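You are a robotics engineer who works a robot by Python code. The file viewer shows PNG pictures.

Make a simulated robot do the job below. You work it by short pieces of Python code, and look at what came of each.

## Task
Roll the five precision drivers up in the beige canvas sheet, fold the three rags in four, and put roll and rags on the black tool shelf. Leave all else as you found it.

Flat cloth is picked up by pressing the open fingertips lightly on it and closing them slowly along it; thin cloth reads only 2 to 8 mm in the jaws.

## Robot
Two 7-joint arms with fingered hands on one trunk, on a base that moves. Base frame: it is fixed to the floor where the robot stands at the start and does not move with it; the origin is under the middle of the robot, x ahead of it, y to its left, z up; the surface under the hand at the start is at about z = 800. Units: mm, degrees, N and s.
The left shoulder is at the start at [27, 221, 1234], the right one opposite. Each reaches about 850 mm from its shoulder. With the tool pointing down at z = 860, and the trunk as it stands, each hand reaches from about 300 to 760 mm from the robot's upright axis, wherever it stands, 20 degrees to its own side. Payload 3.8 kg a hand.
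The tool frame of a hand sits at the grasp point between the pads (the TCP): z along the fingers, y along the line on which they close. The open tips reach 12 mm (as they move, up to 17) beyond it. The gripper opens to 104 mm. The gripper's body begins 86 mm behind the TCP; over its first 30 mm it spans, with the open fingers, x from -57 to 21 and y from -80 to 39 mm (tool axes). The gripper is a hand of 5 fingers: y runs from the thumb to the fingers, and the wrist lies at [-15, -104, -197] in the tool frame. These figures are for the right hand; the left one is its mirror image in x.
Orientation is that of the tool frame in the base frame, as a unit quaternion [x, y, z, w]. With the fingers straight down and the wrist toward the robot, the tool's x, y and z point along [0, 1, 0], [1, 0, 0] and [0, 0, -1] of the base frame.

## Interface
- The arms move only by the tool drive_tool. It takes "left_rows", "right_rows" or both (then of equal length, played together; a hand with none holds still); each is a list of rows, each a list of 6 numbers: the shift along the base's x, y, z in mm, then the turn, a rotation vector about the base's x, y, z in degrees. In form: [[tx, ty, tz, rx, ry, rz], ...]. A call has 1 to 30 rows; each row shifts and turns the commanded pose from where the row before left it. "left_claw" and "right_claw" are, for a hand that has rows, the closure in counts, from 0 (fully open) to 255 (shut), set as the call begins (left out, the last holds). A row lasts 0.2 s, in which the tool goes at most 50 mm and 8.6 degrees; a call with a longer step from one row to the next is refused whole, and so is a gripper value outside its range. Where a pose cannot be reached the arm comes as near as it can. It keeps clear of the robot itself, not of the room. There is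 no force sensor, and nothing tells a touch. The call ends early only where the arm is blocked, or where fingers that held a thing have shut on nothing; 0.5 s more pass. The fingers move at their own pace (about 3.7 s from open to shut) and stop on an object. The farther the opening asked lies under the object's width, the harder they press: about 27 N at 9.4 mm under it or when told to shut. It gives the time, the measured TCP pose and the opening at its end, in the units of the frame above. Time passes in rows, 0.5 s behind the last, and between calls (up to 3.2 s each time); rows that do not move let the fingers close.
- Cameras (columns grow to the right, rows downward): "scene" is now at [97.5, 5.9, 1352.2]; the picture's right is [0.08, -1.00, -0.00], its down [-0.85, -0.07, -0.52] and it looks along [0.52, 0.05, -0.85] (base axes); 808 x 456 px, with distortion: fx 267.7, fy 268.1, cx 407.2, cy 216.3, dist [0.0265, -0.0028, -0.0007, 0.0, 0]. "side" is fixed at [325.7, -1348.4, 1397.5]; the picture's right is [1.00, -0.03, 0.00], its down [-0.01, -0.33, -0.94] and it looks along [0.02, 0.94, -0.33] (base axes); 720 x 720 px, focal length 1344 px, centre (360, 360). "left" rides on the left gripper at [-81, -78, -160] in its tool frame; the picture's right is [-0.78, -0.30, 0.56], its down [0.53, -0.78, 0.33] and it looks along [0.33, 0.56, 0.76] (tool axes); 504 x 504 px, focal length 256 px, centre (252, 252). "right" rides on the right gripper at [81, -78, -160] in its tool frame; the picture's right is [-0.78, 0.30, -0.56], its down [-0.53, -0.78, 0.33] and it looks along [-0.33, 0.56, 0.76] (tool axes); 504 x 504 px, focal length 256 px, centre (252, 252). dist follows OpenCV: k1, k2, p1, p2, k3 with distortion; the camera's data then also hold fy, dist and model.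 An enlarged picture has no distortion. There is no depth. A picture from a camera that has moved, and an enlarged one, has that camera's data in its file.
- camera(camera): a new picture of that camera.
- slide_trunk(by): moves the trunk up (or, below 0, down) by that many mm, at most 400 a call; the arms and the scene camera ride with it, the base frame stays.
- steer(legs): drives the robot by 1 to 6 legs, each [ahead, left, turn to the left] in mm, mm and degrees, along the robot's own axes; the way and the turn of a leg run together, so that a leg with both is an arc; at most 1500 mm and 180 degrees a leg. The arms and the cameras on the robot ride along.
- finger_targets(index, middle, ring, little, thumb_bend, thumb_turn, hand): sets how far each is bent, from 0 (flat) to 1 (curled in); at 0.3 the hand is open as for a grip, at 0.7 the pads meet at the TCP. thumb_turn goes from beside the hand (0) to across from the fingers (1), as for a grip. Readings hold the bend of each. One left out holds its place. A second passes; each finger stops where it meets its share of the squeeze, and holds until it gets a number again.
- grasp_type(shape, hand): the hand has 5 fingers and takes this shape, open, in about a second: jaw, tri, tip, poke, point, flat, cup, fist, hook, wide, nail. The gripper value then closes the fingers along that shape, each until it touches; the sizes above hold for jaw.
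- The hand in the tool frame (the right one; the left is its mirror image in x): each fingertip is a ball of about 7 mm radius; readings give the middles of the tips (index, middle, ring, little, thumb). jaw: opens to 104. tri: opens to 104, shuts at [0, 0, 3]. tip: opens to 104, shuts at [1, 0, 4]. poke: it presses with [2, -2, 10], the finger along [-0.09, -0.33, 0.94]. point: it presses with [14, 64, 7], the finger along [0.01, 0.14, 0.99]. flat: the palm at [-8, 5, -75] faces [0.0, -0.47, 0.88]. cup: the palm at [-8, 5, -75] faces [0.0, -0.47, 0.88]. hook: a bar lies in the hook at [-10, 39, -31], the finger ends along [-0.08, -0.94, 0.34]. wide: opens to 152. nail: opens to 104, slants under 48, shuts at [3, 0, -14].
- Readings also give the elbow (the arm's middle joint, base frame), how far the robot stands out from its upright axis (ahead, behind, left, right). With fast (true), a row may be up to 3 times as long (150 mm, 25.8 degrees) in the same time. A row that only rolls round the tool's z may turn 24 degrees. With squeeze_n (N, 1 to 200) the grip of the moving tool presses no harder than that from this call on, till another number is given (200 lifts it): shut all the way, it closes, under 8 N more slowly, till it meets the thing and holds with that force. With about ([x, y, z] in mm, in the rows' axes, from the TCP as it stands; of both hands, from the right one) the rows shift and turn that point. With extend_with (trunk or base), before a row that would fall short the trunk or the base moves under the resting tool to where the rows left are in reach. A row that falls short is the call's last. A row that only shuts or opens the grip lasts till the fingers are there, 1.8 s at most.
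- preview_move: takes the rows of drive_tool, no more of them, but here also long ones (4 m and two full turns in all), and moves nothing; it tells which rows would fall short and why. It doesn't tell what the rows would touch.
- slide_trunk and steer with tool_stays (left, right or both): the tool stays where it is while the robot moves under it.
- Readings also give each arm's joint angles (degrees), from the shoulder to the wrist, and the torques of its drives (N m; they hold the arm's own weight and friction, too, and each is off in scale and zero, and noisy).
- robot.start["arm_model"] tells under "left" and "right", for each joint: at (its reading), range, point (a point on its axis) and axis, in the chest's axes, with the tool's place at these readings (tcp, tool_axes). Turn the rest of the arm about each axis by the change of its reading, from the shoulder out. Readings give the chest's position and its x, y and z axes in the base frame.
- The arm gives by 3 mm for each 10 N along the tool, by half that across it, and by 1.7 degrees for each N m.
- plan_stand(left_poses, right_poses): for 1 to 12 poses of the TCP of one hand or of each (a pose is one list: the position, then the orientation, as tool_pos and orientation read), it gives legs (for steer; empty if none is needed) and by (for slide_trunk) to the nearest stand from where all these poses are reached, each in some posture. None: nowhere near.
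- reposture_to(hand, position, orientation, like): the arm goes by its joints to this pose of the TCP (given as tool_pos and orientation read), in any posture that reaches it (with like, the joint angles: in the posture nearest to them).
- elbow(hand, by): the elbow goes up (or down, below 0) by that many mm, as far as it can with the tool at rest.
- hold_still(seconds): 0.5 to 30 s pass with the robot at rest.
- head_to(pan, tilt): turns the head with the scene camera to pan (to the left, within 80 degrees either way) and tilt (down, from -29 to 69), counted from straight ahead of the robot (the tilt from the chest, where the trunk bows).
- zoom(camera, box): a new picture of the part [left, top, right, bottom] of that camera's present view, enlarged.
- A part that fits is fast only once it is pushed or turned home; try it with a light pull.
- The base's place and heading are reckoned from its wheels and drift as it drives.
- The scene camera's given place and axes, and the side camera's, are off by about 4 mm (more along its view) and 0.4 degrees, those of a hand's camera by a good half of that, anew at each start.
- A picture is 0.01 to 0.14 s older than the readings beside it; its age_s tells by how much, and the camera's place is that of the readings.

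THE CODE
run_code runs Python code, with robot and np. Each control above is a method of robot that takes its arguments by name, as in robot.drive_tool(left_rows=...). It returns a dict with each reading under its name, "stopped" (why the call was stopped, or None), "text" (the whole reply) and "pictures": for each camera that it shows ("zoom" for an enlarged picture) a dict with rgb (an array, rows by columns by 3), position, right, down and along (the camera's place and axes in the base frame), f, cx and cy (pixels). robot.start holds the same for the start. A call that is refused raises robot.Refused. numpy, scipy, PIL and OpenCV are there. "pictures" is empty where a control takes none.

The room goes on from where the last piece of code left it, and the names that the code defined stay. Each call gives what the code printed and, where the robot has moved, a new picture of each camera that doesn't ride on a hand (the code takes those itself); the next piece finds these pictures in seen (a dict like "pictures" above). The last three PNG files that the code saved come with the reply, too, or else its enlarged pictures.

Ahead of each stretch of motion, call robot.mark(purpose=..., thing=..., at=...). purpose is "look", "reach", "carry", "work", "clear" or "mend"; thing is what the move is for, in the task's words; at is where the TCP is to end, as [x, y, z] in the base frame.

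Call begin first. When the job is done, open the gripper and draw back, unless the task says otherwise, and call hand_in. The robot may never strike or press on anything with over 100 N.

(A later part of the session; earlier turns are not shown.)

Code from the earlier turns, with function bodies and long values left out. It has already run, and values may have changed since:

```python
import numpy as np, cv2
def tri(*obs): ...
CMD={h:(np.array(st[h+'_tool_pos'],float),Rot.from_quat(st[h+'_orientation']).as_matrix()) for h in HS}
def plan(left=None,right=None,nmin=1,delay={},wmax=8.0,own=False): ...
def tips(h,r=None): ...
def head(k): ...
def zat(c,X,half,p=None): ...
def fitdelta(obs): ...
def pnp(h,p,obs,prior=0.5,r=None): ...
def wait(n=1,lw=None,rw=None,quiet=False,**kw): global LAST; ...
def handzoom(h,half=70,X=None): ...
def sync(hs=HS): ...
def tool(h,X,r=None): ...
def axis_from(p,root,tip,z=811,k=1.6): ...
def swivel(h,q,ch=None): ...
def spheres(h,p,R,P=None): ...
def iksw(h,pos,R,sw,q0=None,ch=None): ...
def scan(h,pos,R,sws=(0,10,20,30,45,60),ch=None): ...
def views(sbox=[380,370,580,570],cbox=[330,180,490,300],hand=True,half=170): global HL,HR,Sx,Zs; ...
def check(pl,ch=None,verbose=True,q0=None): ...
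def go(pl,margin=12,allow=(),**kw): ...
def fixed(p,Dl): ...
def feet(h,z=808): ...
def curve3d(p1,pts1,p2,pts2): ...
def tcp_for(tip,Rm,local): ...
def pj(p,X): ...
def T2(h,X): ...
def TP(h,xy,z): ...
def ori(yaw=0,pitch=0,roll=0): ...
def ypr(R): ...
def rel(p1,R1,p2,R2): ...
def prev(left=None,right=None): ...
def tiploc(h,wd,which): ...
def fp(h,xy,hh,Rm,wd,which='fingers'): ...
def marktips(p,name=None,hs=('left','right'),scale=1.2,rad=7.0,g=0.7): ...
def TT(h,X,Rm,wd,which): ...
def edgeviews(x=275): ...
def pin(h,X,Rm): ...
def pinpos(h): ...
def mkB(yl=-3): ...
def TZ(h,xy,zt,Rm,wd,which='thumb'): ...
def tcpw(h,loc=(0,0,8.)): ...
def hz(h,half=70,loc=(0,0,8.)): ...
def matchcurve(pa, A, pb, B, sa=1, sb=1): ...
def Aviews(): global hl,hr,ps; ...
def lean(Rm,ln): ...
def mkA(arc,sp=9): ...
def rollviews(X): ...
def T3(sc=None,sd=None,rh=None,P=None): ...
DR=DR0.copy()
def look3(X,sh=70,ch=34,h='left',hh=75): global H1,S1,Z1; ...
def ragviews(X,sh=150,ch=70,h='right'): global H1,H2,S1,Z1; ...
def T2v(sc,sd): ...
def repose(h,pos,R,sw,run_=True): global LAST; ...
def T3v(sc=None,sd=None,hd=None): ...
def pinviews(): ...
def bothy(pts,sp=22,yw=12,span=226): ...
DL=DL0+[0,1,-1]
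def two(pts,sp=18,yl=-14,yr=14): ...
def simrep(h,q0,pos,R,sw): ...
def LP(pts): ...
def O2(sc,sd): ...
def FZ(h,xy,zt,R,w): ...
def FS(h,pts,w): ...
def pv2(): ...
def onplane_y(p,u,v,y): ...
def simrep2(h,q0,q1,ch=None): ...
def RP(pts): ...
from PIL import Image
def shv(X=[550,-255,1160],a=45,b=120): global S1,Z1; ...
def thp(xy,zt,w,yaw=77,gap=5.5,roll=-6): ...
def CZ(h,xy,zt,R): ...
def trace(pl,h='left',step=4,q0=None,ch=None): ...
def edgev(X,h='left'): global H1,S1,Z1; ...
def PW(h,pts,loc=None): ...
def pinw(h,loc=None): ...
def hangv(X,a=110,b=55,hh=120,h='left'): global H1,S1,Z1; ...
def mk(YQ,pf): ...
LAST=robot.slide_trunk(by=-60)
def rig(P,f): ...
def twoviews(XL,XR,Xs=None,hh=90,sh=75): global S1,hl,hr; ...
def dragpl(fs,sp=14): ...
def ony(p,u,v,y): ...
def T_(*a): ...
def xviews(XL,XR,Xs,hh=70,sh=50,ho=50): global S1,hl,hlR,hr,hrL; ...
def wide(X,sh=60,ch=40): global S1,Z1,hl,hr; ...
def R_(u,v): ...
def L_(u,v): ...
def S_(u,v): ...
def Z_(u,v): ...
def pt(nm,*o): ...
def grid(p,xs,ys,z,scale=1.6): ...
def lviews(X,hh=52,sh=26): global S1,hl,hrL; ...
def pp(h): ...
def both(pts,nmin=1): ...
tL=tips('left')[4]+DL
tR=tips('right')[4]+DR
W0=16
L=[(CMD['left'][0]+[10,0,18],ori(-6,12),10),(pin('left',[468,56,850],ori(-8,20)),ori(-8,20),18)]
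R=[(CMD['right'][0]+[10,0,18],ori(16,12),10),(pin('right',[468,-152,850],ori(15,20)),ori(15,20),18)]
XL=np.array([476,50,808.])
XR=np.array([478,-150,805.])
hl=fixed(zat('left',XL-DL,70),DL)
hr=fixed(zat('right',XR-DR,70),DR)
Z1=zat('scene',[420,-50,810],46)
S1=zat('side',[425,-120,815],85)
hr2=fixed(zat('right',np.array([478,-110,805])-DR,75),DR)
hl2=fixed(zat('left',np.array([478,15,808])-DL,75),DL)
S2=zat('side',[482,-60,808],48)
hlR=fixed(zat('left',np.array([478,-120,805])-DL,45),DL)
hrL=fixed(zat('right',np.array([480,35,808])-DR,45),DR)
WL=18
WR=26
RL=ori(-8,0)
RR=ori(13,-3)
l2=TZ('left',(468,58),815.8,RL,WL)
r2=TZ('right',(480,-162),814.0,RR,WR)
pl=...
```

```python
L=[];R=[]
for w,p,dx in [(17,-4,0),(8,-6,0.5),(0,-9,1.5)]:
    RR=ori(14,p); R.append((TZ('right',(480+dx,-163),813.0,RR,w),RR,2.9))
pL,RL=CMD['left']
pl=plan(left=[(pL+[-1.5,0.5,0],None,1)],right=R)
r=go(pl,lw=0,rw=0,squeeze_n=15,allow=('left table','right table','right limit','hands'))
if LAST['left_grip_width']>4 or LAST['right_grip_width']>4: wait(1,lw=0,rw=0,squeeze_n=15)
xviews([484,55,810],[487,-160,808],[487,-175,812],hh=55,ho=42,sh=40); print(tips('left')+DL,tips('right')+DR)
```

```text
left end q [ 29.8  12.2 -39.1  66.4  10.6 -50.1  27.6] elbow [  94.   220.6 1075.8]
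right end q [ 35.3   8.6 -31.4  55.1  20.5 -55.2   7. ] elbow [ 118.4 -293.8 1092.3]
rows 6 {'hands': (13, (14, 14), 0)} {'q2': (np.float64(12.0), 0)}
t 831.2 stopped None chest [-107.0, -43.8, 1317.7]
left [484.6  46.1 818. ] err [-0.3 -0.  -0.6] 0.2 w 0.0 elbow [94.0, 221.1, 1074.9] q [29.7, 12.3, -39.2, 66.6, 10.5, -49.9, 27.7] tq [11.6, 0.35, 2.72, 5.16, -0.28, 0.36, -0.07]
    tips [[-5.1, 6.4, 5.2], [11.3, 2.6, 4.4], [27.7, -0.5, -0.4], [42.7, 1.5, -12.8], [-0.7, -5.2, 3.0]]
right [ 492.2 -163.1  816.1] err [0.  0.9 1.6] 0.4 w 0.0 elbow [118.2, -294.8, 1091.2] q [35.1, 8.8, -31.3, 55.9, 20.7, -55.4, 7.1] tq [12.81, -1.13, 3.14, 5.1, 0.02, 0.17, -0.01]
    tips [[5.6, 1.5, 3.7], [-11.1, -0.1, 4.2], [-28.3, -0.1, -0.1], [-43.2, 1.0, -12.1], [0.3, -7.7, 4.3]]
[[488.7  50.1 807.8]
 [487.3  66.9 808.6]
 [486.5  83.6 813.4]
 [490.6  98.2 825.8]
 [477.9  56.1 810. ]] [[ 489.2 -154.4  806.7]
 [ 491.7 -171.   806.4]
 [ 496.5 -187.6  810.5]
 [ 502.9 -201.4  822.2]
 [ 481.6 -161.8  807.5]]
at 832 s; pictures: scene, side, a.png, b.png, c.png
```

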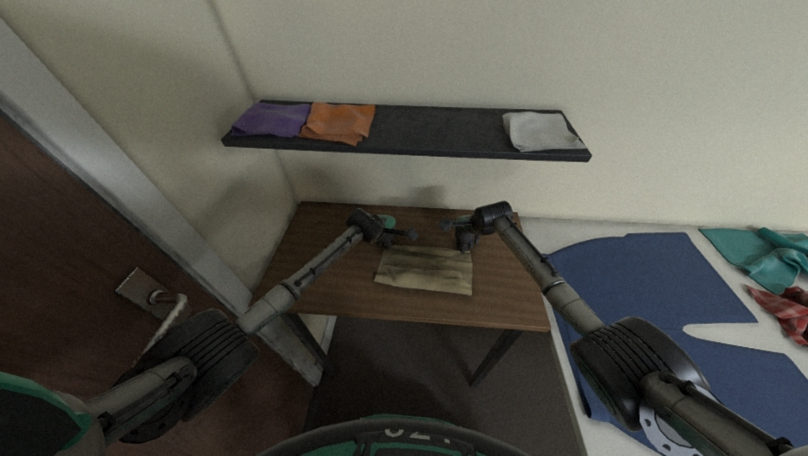

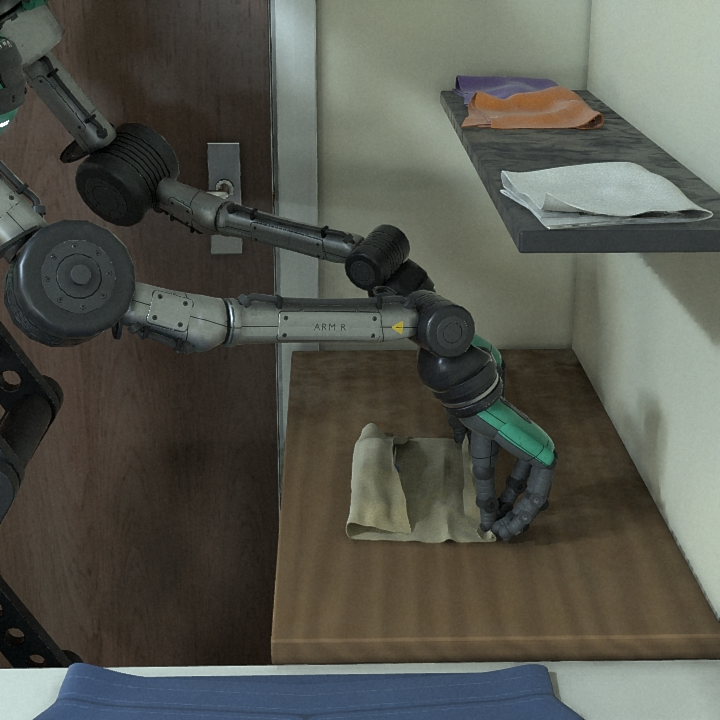

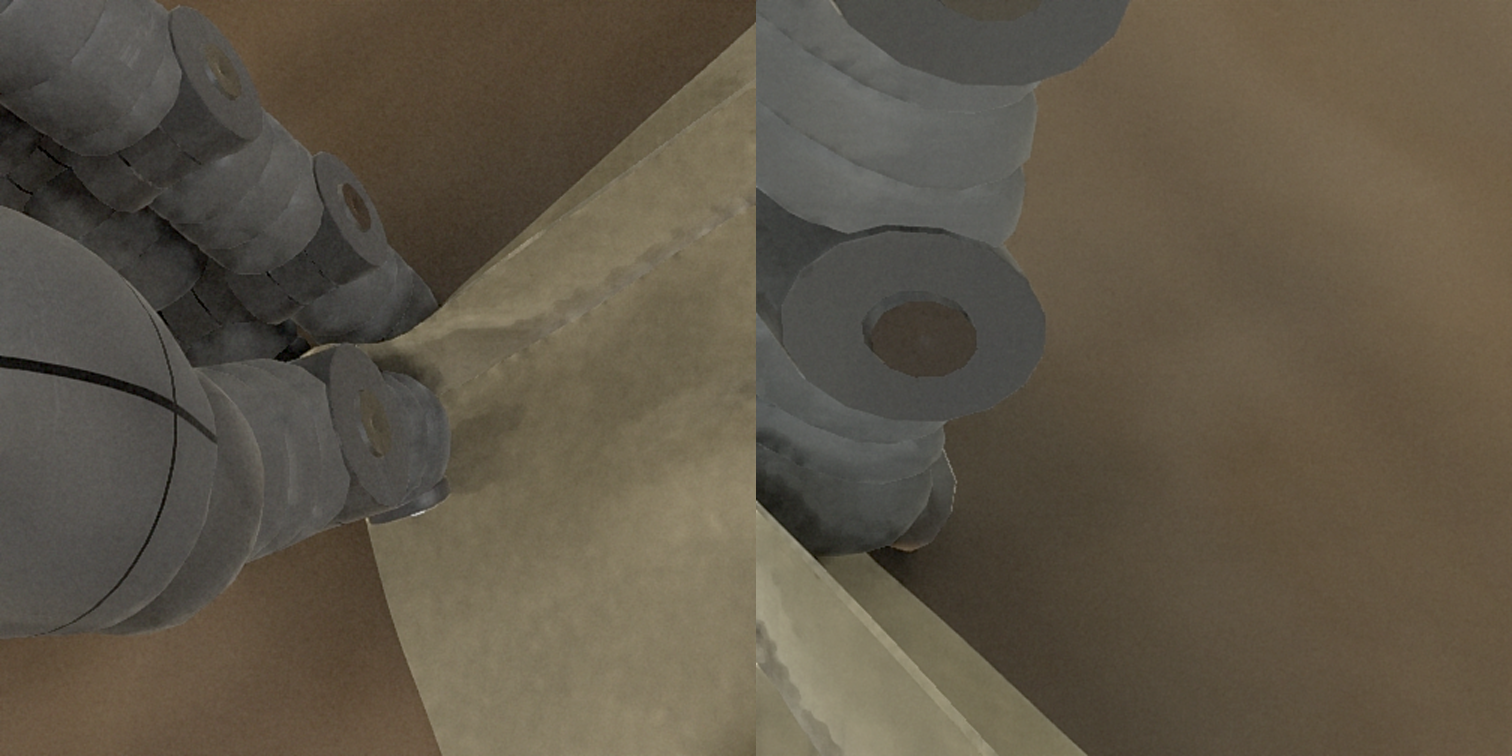

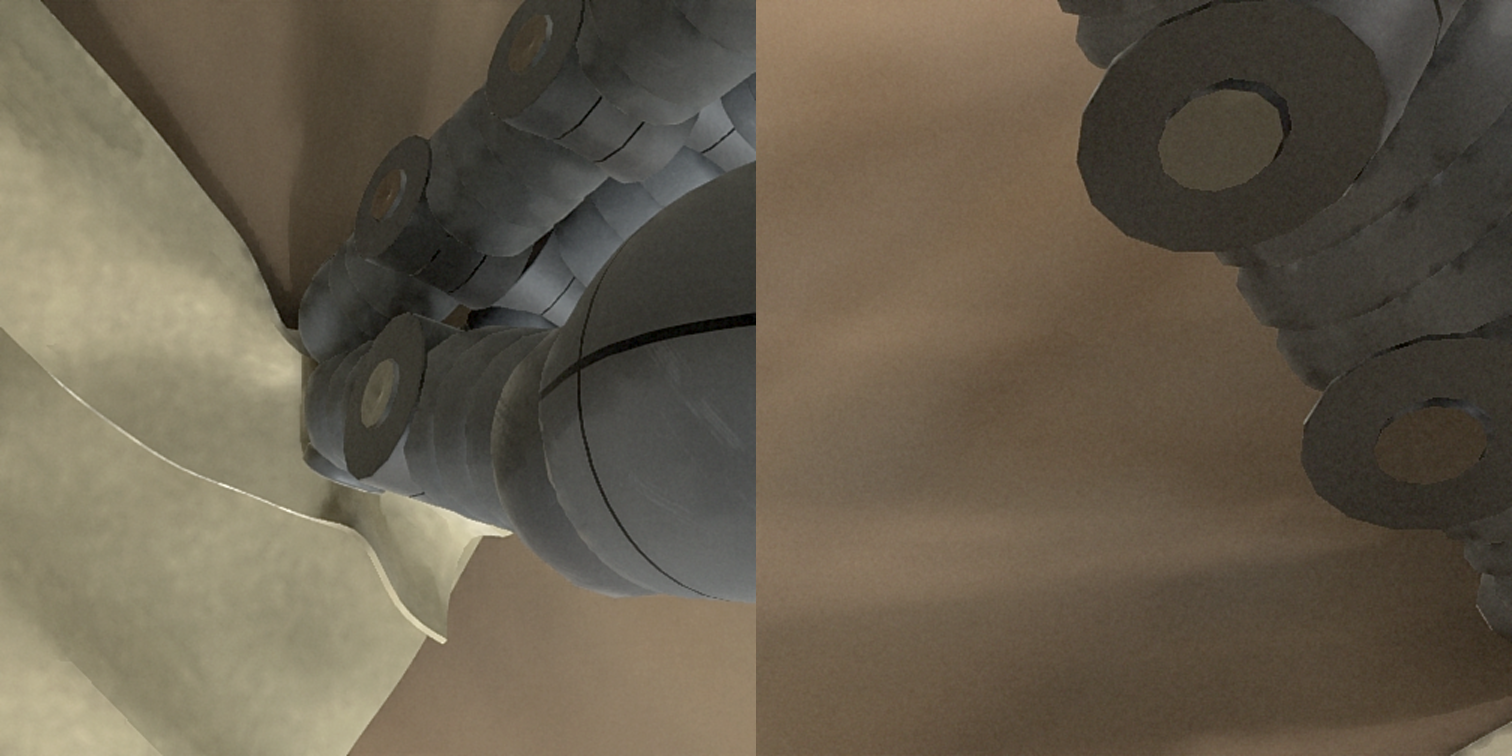

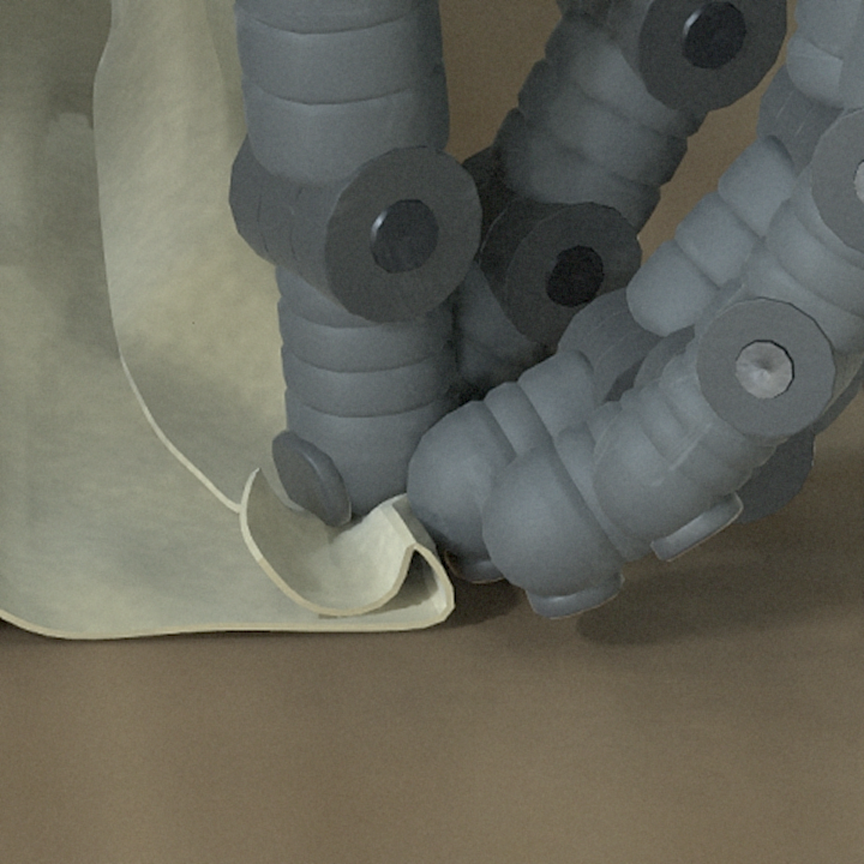

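```python
LOC={'left':np.array([0,0,4.]),'right':np.array([0,-3,4.])}
a=pp('left'); b=pp('right'); print(a,b)
robot.mark(purpose='work',thing='beige canvas sheet: roll it over the drivers',at=[486.,-163.,836.])
r=go(both([(a+[-1,0,8],b+[-1,0,9],0,-6,-9,15,4),(a+[-4,0,18],b+[-4,0,20],2,-3,-10,16,5)]),allow=('left table','right table','right limit','hands'))
xviews([478,50,818],[480,-158,816],[480,-175,818],hh=65,ho=42,sh=40)
```

```text
[483.4  56.1 809.6] [ 486.2 -161.8  805.5]
left end q [ 28.1  14.8 -39.   72.7  11.4 -51.   26.7] elbow [  85.6  233.8 1073. ]
right end q [ 29.7  12.7 -30.8  67.1  20.3 -53.9   7.3] elbow [  94.1 -314.8 1077.5]
rows 6 {'hands': (17, (14, 14), 0)} {'q2': (np.float64(12.2), 0)}
t 833.2 stopped None chest [-106.3, -43.9, 1317.7]
left [480.4  46.6 834.8] err [-0.4  0.5 -1.8] 0.1 w 0.0 elbow [85.0, 233.1, 1071.8] q [27.9, 14.8, -38.9, 72.7, 11.0, -51.0, 26.8] tq [13.04, 0.19, 3.51, 6.14, -0.17, 0.62, -0.08]
    tips [[-4.1, 7.8, 4.8], [9.6, 3.5, 4.5], [27.7, -0.5, -0.4], [42.7, 1.5, -12.8], [-0.7, -5.2, 3.0]]
right [ 487.3 -164.4  833.7] err [-0.5 -0.5 -1.2] 0.3 w 0.0 elbow [94.0, -315.0, 1077.0] q [29.6, 12.7, -30.7, 67.2, 20.3, -54.1, 7.2] tq [15.33, -0.62, 3.96, 6.72, 0.17, 0.79, 0.03]
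    tips [[4.9, 5.4, 4.6], [-10.8, 1.1, 4.4], [-27.3, 3.0, 0.1], [-43.5, 3.6, -11.9], [-1.3, -4.6, 4.2]]
at 835 s; pictures: scene, side, a.png, b.png, c.png
```

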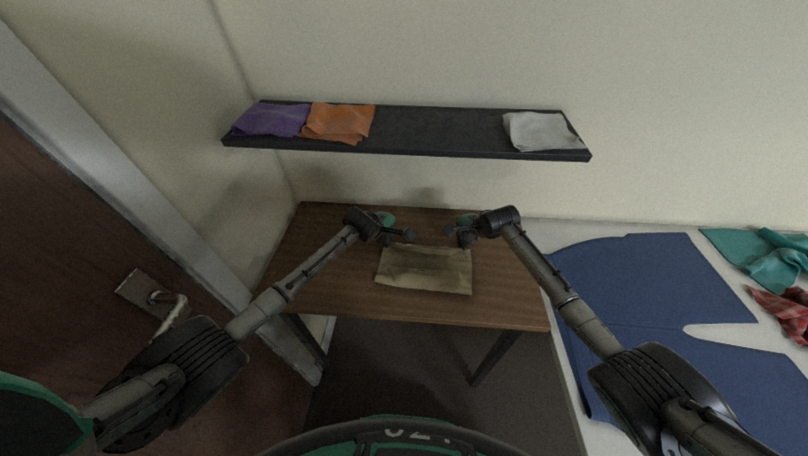

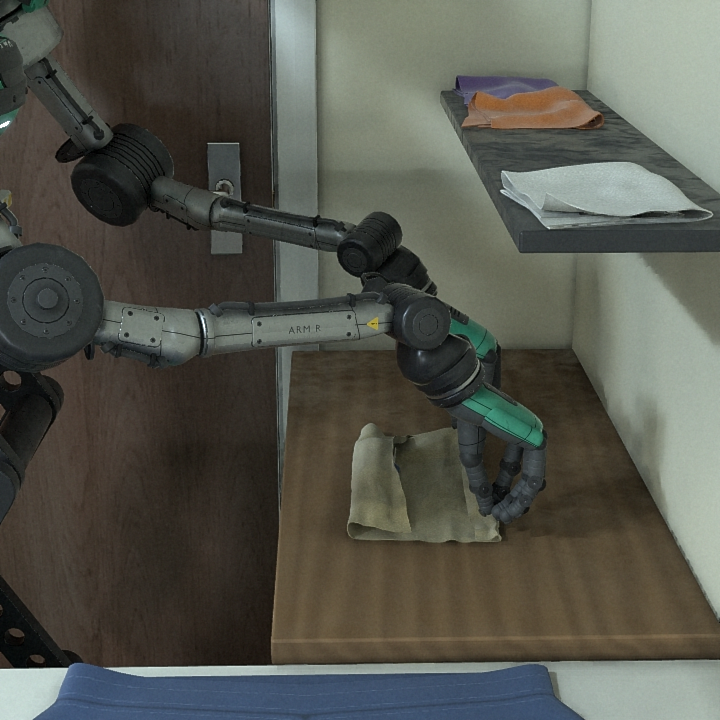

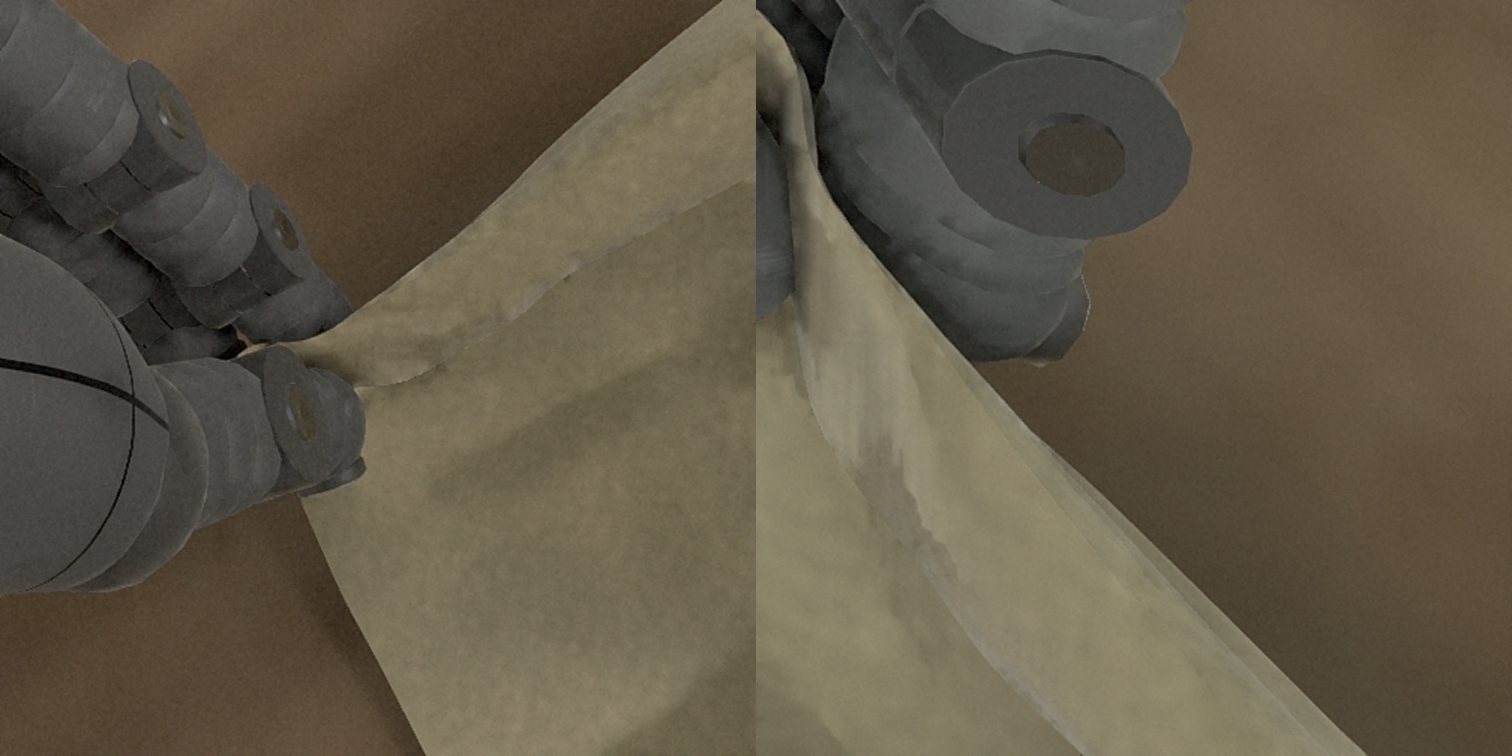

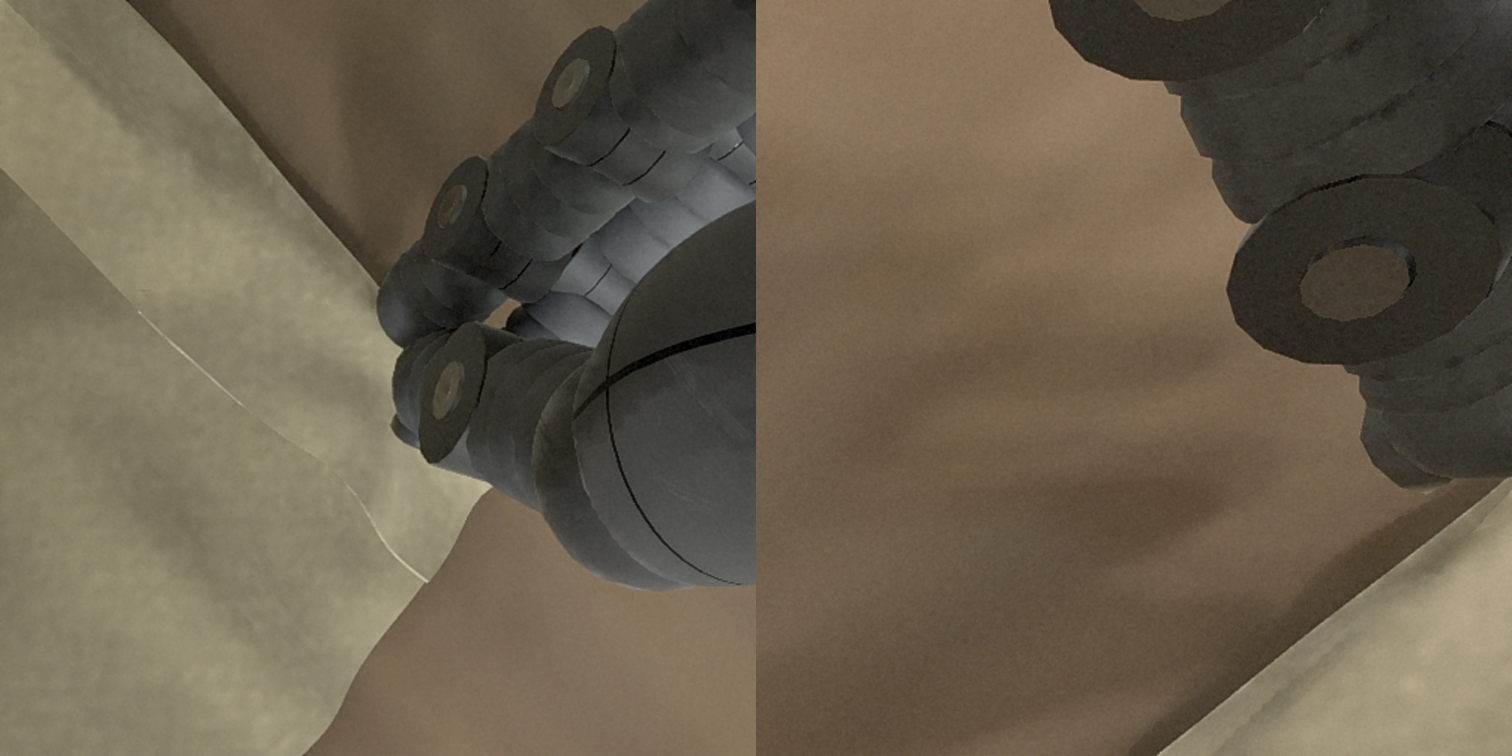

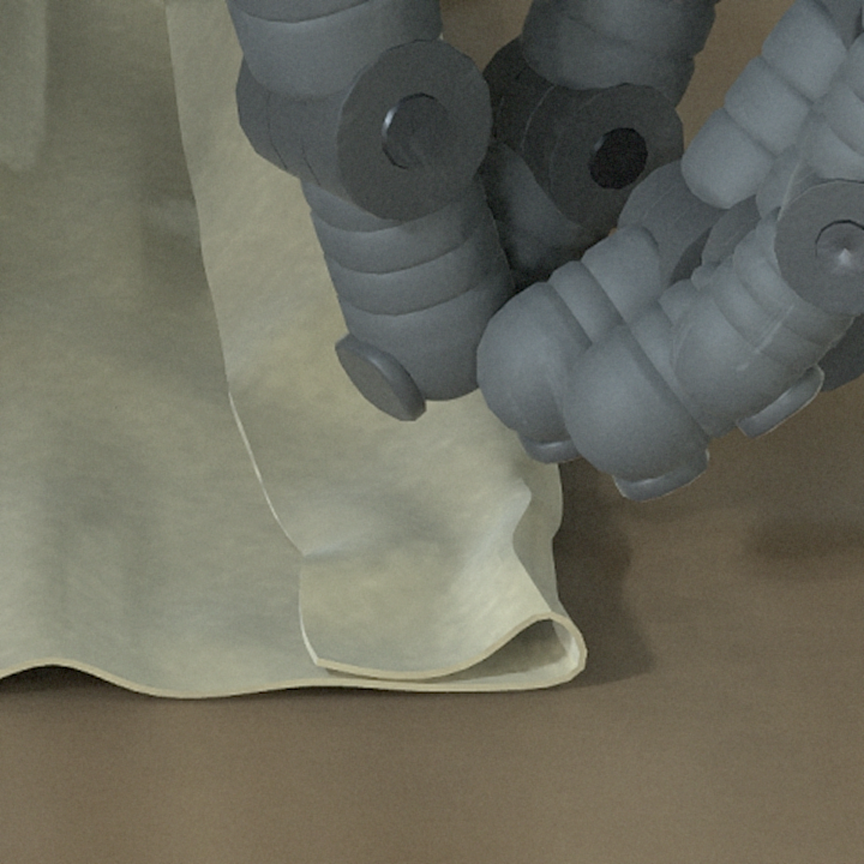

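```python
WR=26; RR=ori(20,-2)
r2=TZ('right',(467.5,-160),813.0,RR,WR)
print('fingers told',r2+RR@tiploc('right',WR,'fingers'))
robot.mark(purpose='mend',thing='beige canvas sheet',at=[float(x) for x in r2])
pl=plan(right=[(r2+[0,0,16],ori(19,-2),1.5),(r2,RR,4.5)])
r=go(pl,rw=WR,allow=('left table','right table','right limit'))
xviews([478,50,818],[485,-155,806],[485,-172,812],hh=55,ho=42,sh=40); print(tips('right')+DR)
```

```text
fingers told [ 510.  -151.1  810.5]
right end q [ 30.4  11.7 -31.9  62.1  23.4 -48.7   1.7] elbow [  98.  -309.1 1078.5]
rows 11 {'hands': (22, (14, 14), 5)} {}
t 837.6 stopped None chest [-107.1, -44.0, 1317.7]
right [ 490.7 -154.5  816.8] err [0.8 1.3 1.7] 0.4 w 28.2 elbow [98.1, -309.1, 1078.0] q [30.4, 11.6, -31.8, 62.3, 23.0, -48.8, 2.1] tq [12.54, -0.79, 3.13, 4.81, 0.12, 0.44, -0.05]
    tips [[6.0, 19.8, 3.3], [-11.3, 19.7, 4.1], [-27.8, 19.9, 0.0], [-42.1, 22.1, -11.9], [-0.6, -21.0, 3.2]]
[[ 504.7 -139.2  807.4]
 [ 510.4 -155.6  806.6]
 [ 516.3 -171.   810.7]
 [ 523.5 -183.6  822.5]
 [ 468.5 -159.2  808.8]]
at 838 s; pictures: scene, side, a.png, b.png, c.png
```

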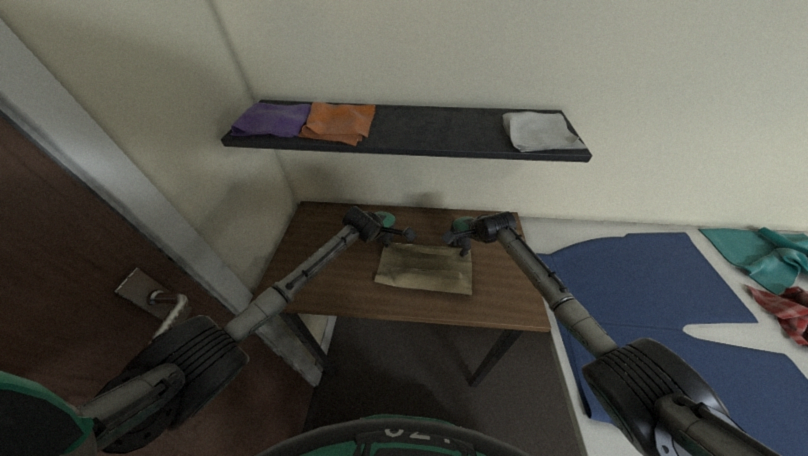

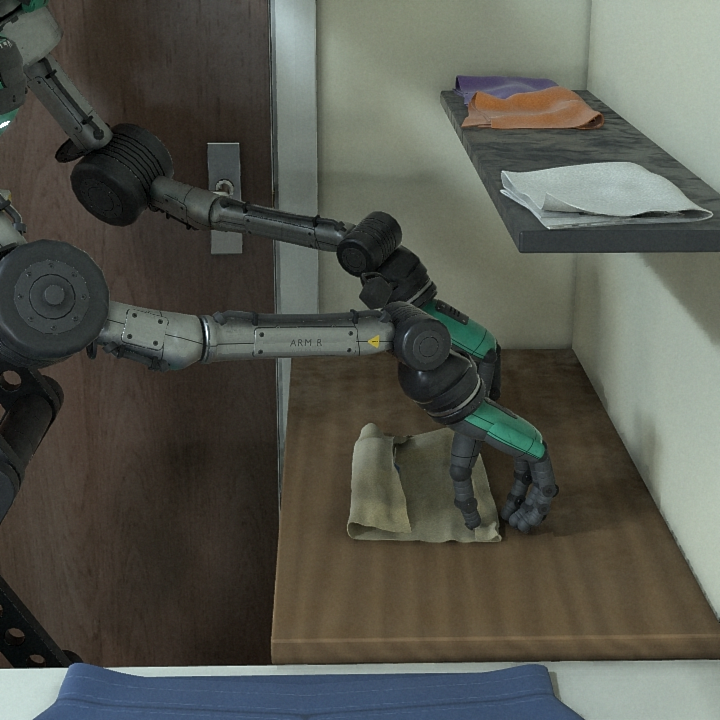

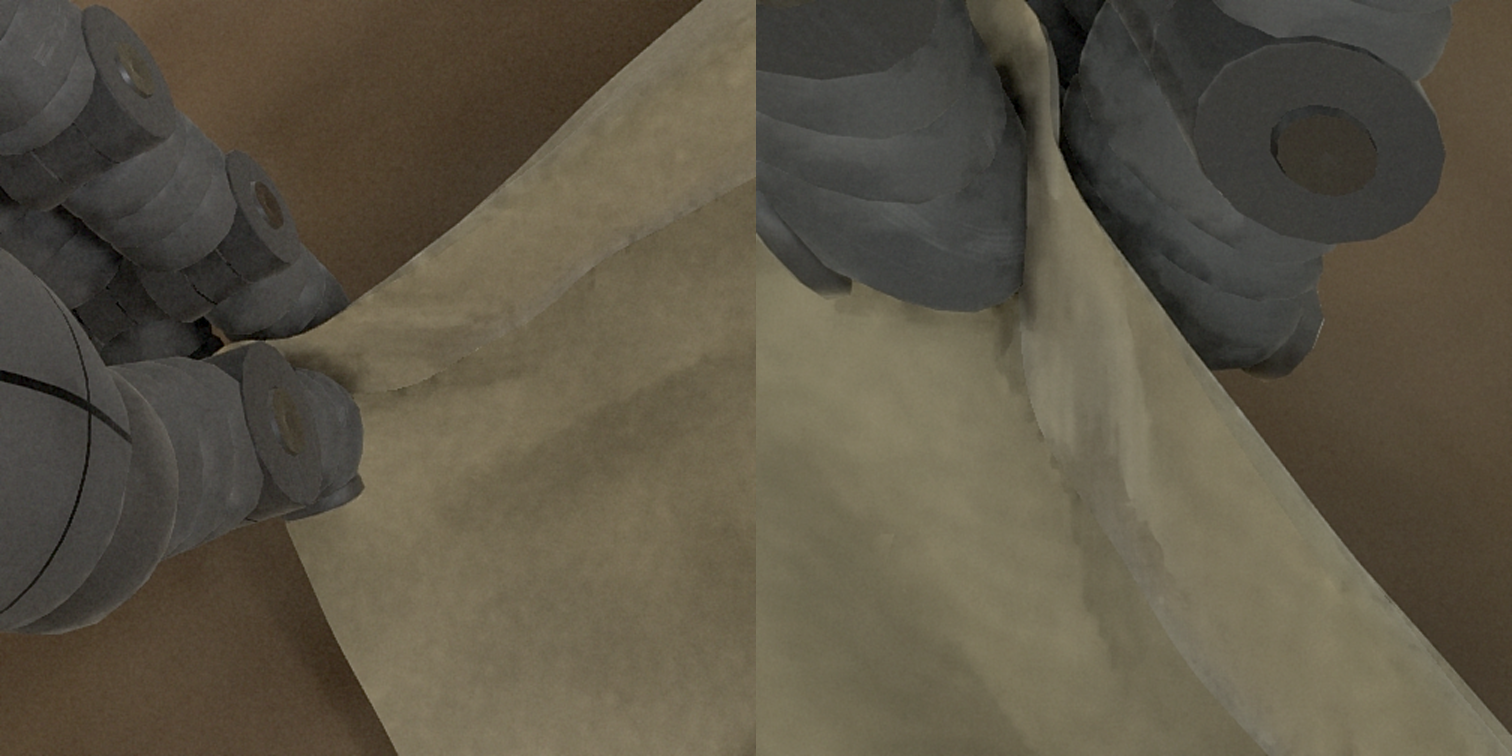

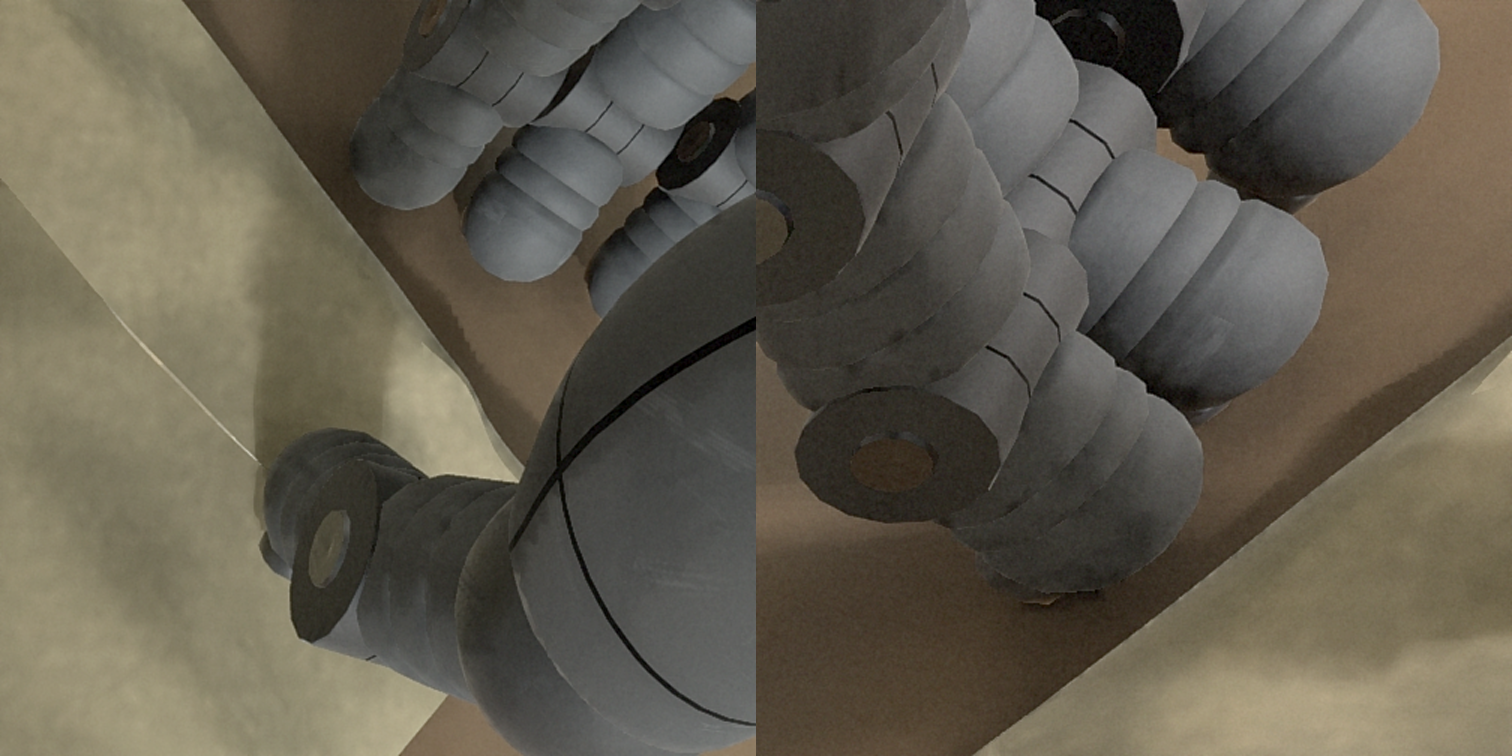

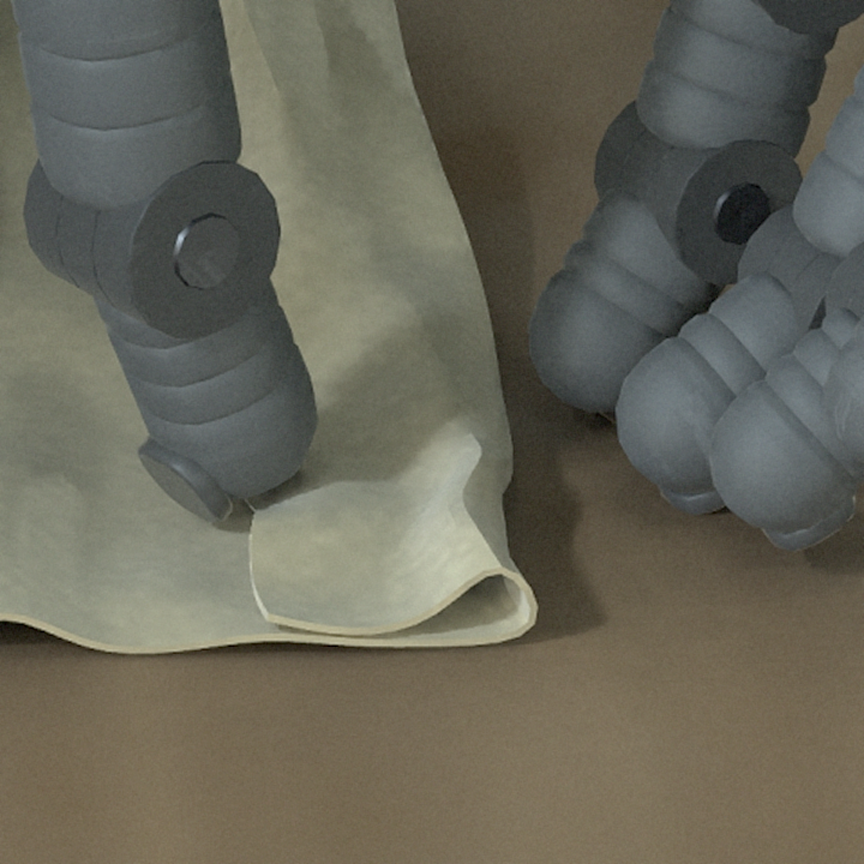

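```python
xviews([479,56,825],[487,-152,805],[440,-150,815],hh=70,sh=50)
print(tips('right')+DR); print(tips('left')+DL)
```

```text
[[ 504.7 -139.2  807.4]
 [ 510.4 -155.6  806.6]
 [ 516.3 -171.   810.7]
 [ 523.5 -183.6  822.5]
 [ 468.5 -159.2  808.8]]
[[485.7  51.1 825.6]
 [483.9  65.3 825.7]
 [482.9  83.9 830.5]
 [487.   98.4 843. ]
 [473.5  56.7 826.9]]
at 838 s; pictures: a.png, b.png, c.png
```

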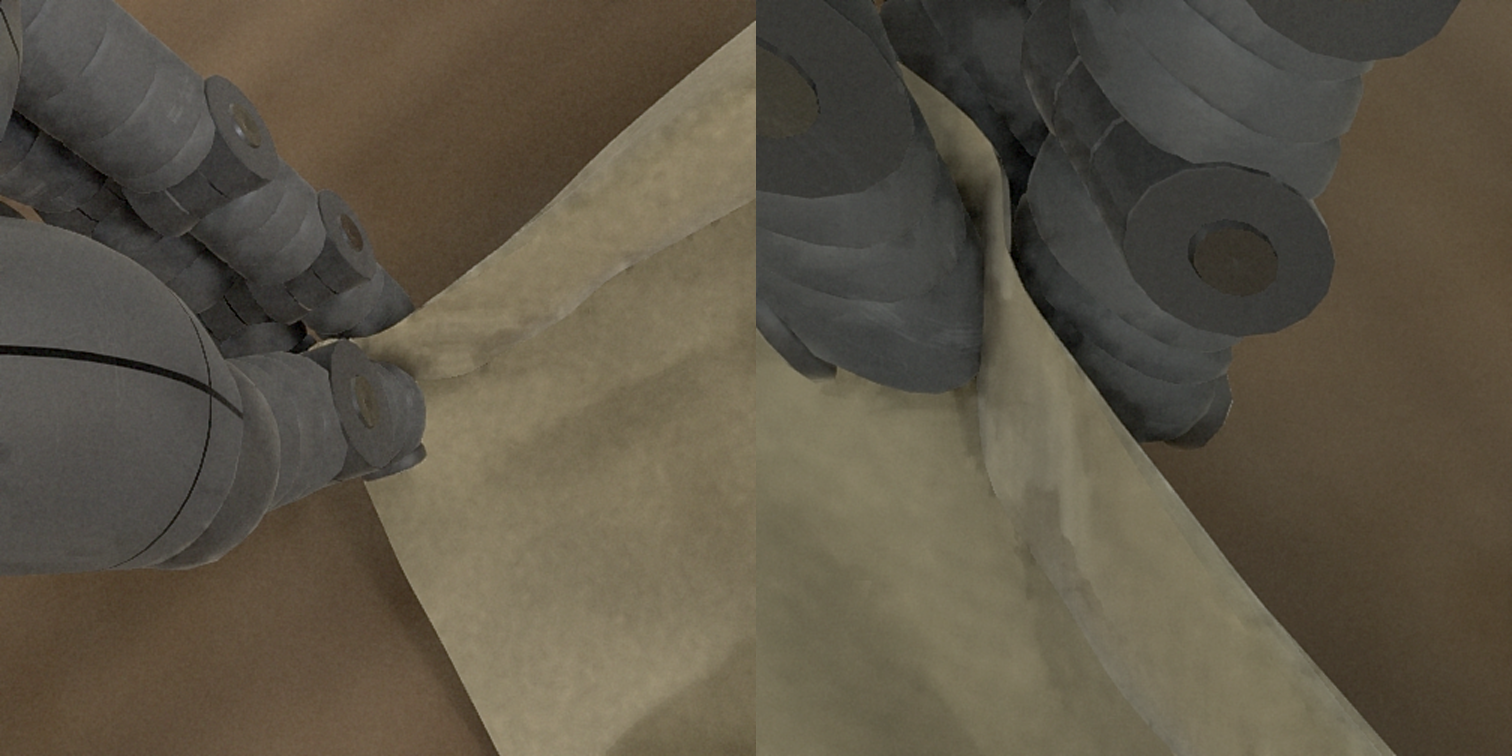

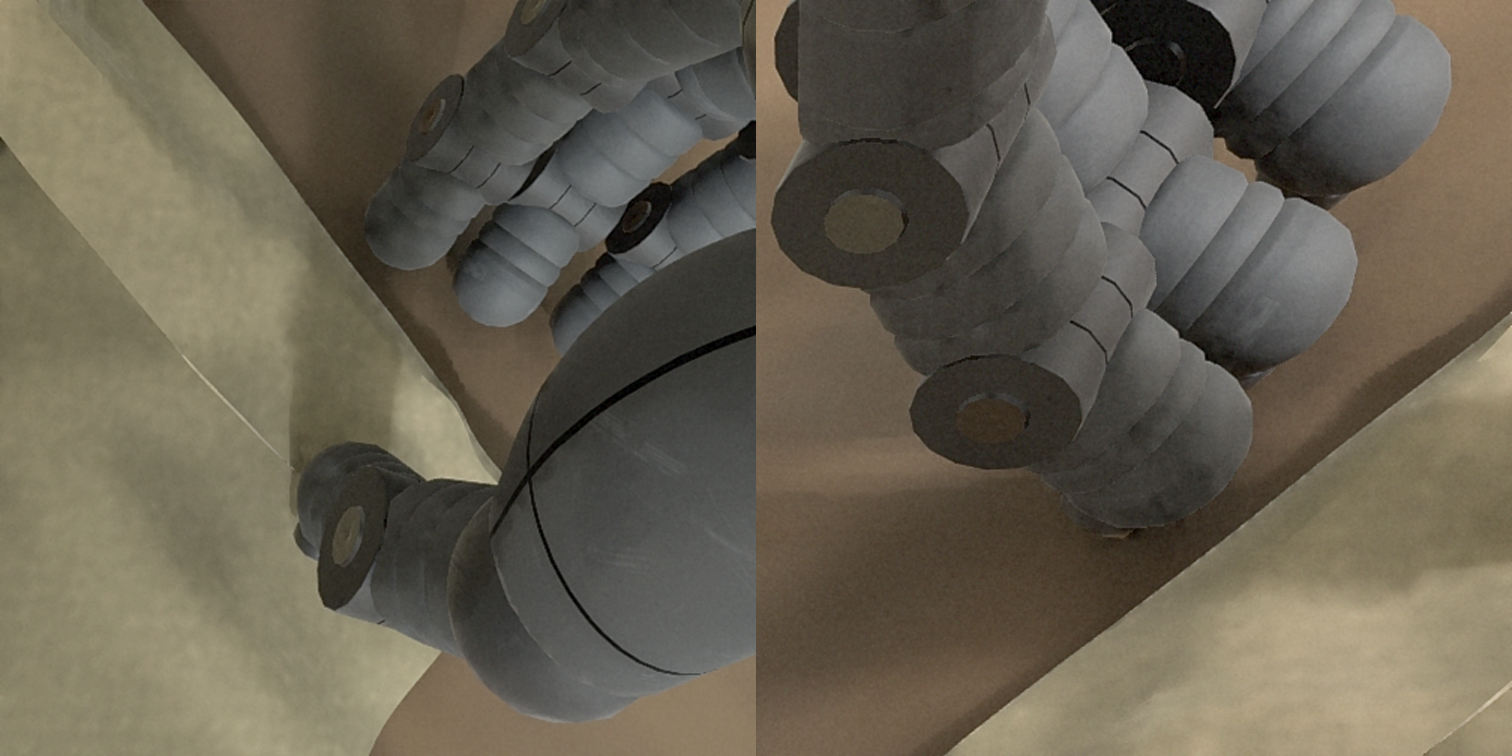

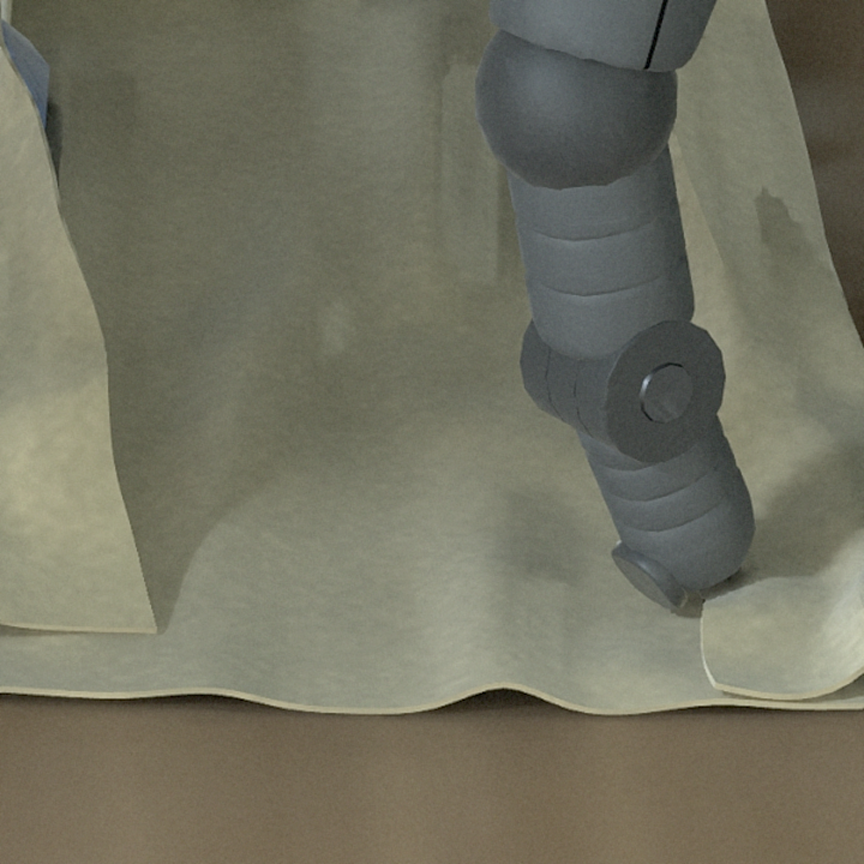

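```python
S1=zat('side',[490,-165,810],45); marktips(S1,'c.png',hs=())
S2=zat('side',[400,-150,820],60); marktips(S2,'b.png',hs=())
Z1=zat('scene',[420,-60,810],40); marktips(Z1,'a.png',hs=(),scale=1.6)
```

```text
at 838 s; pictures: c.png, b.png, a.png
```

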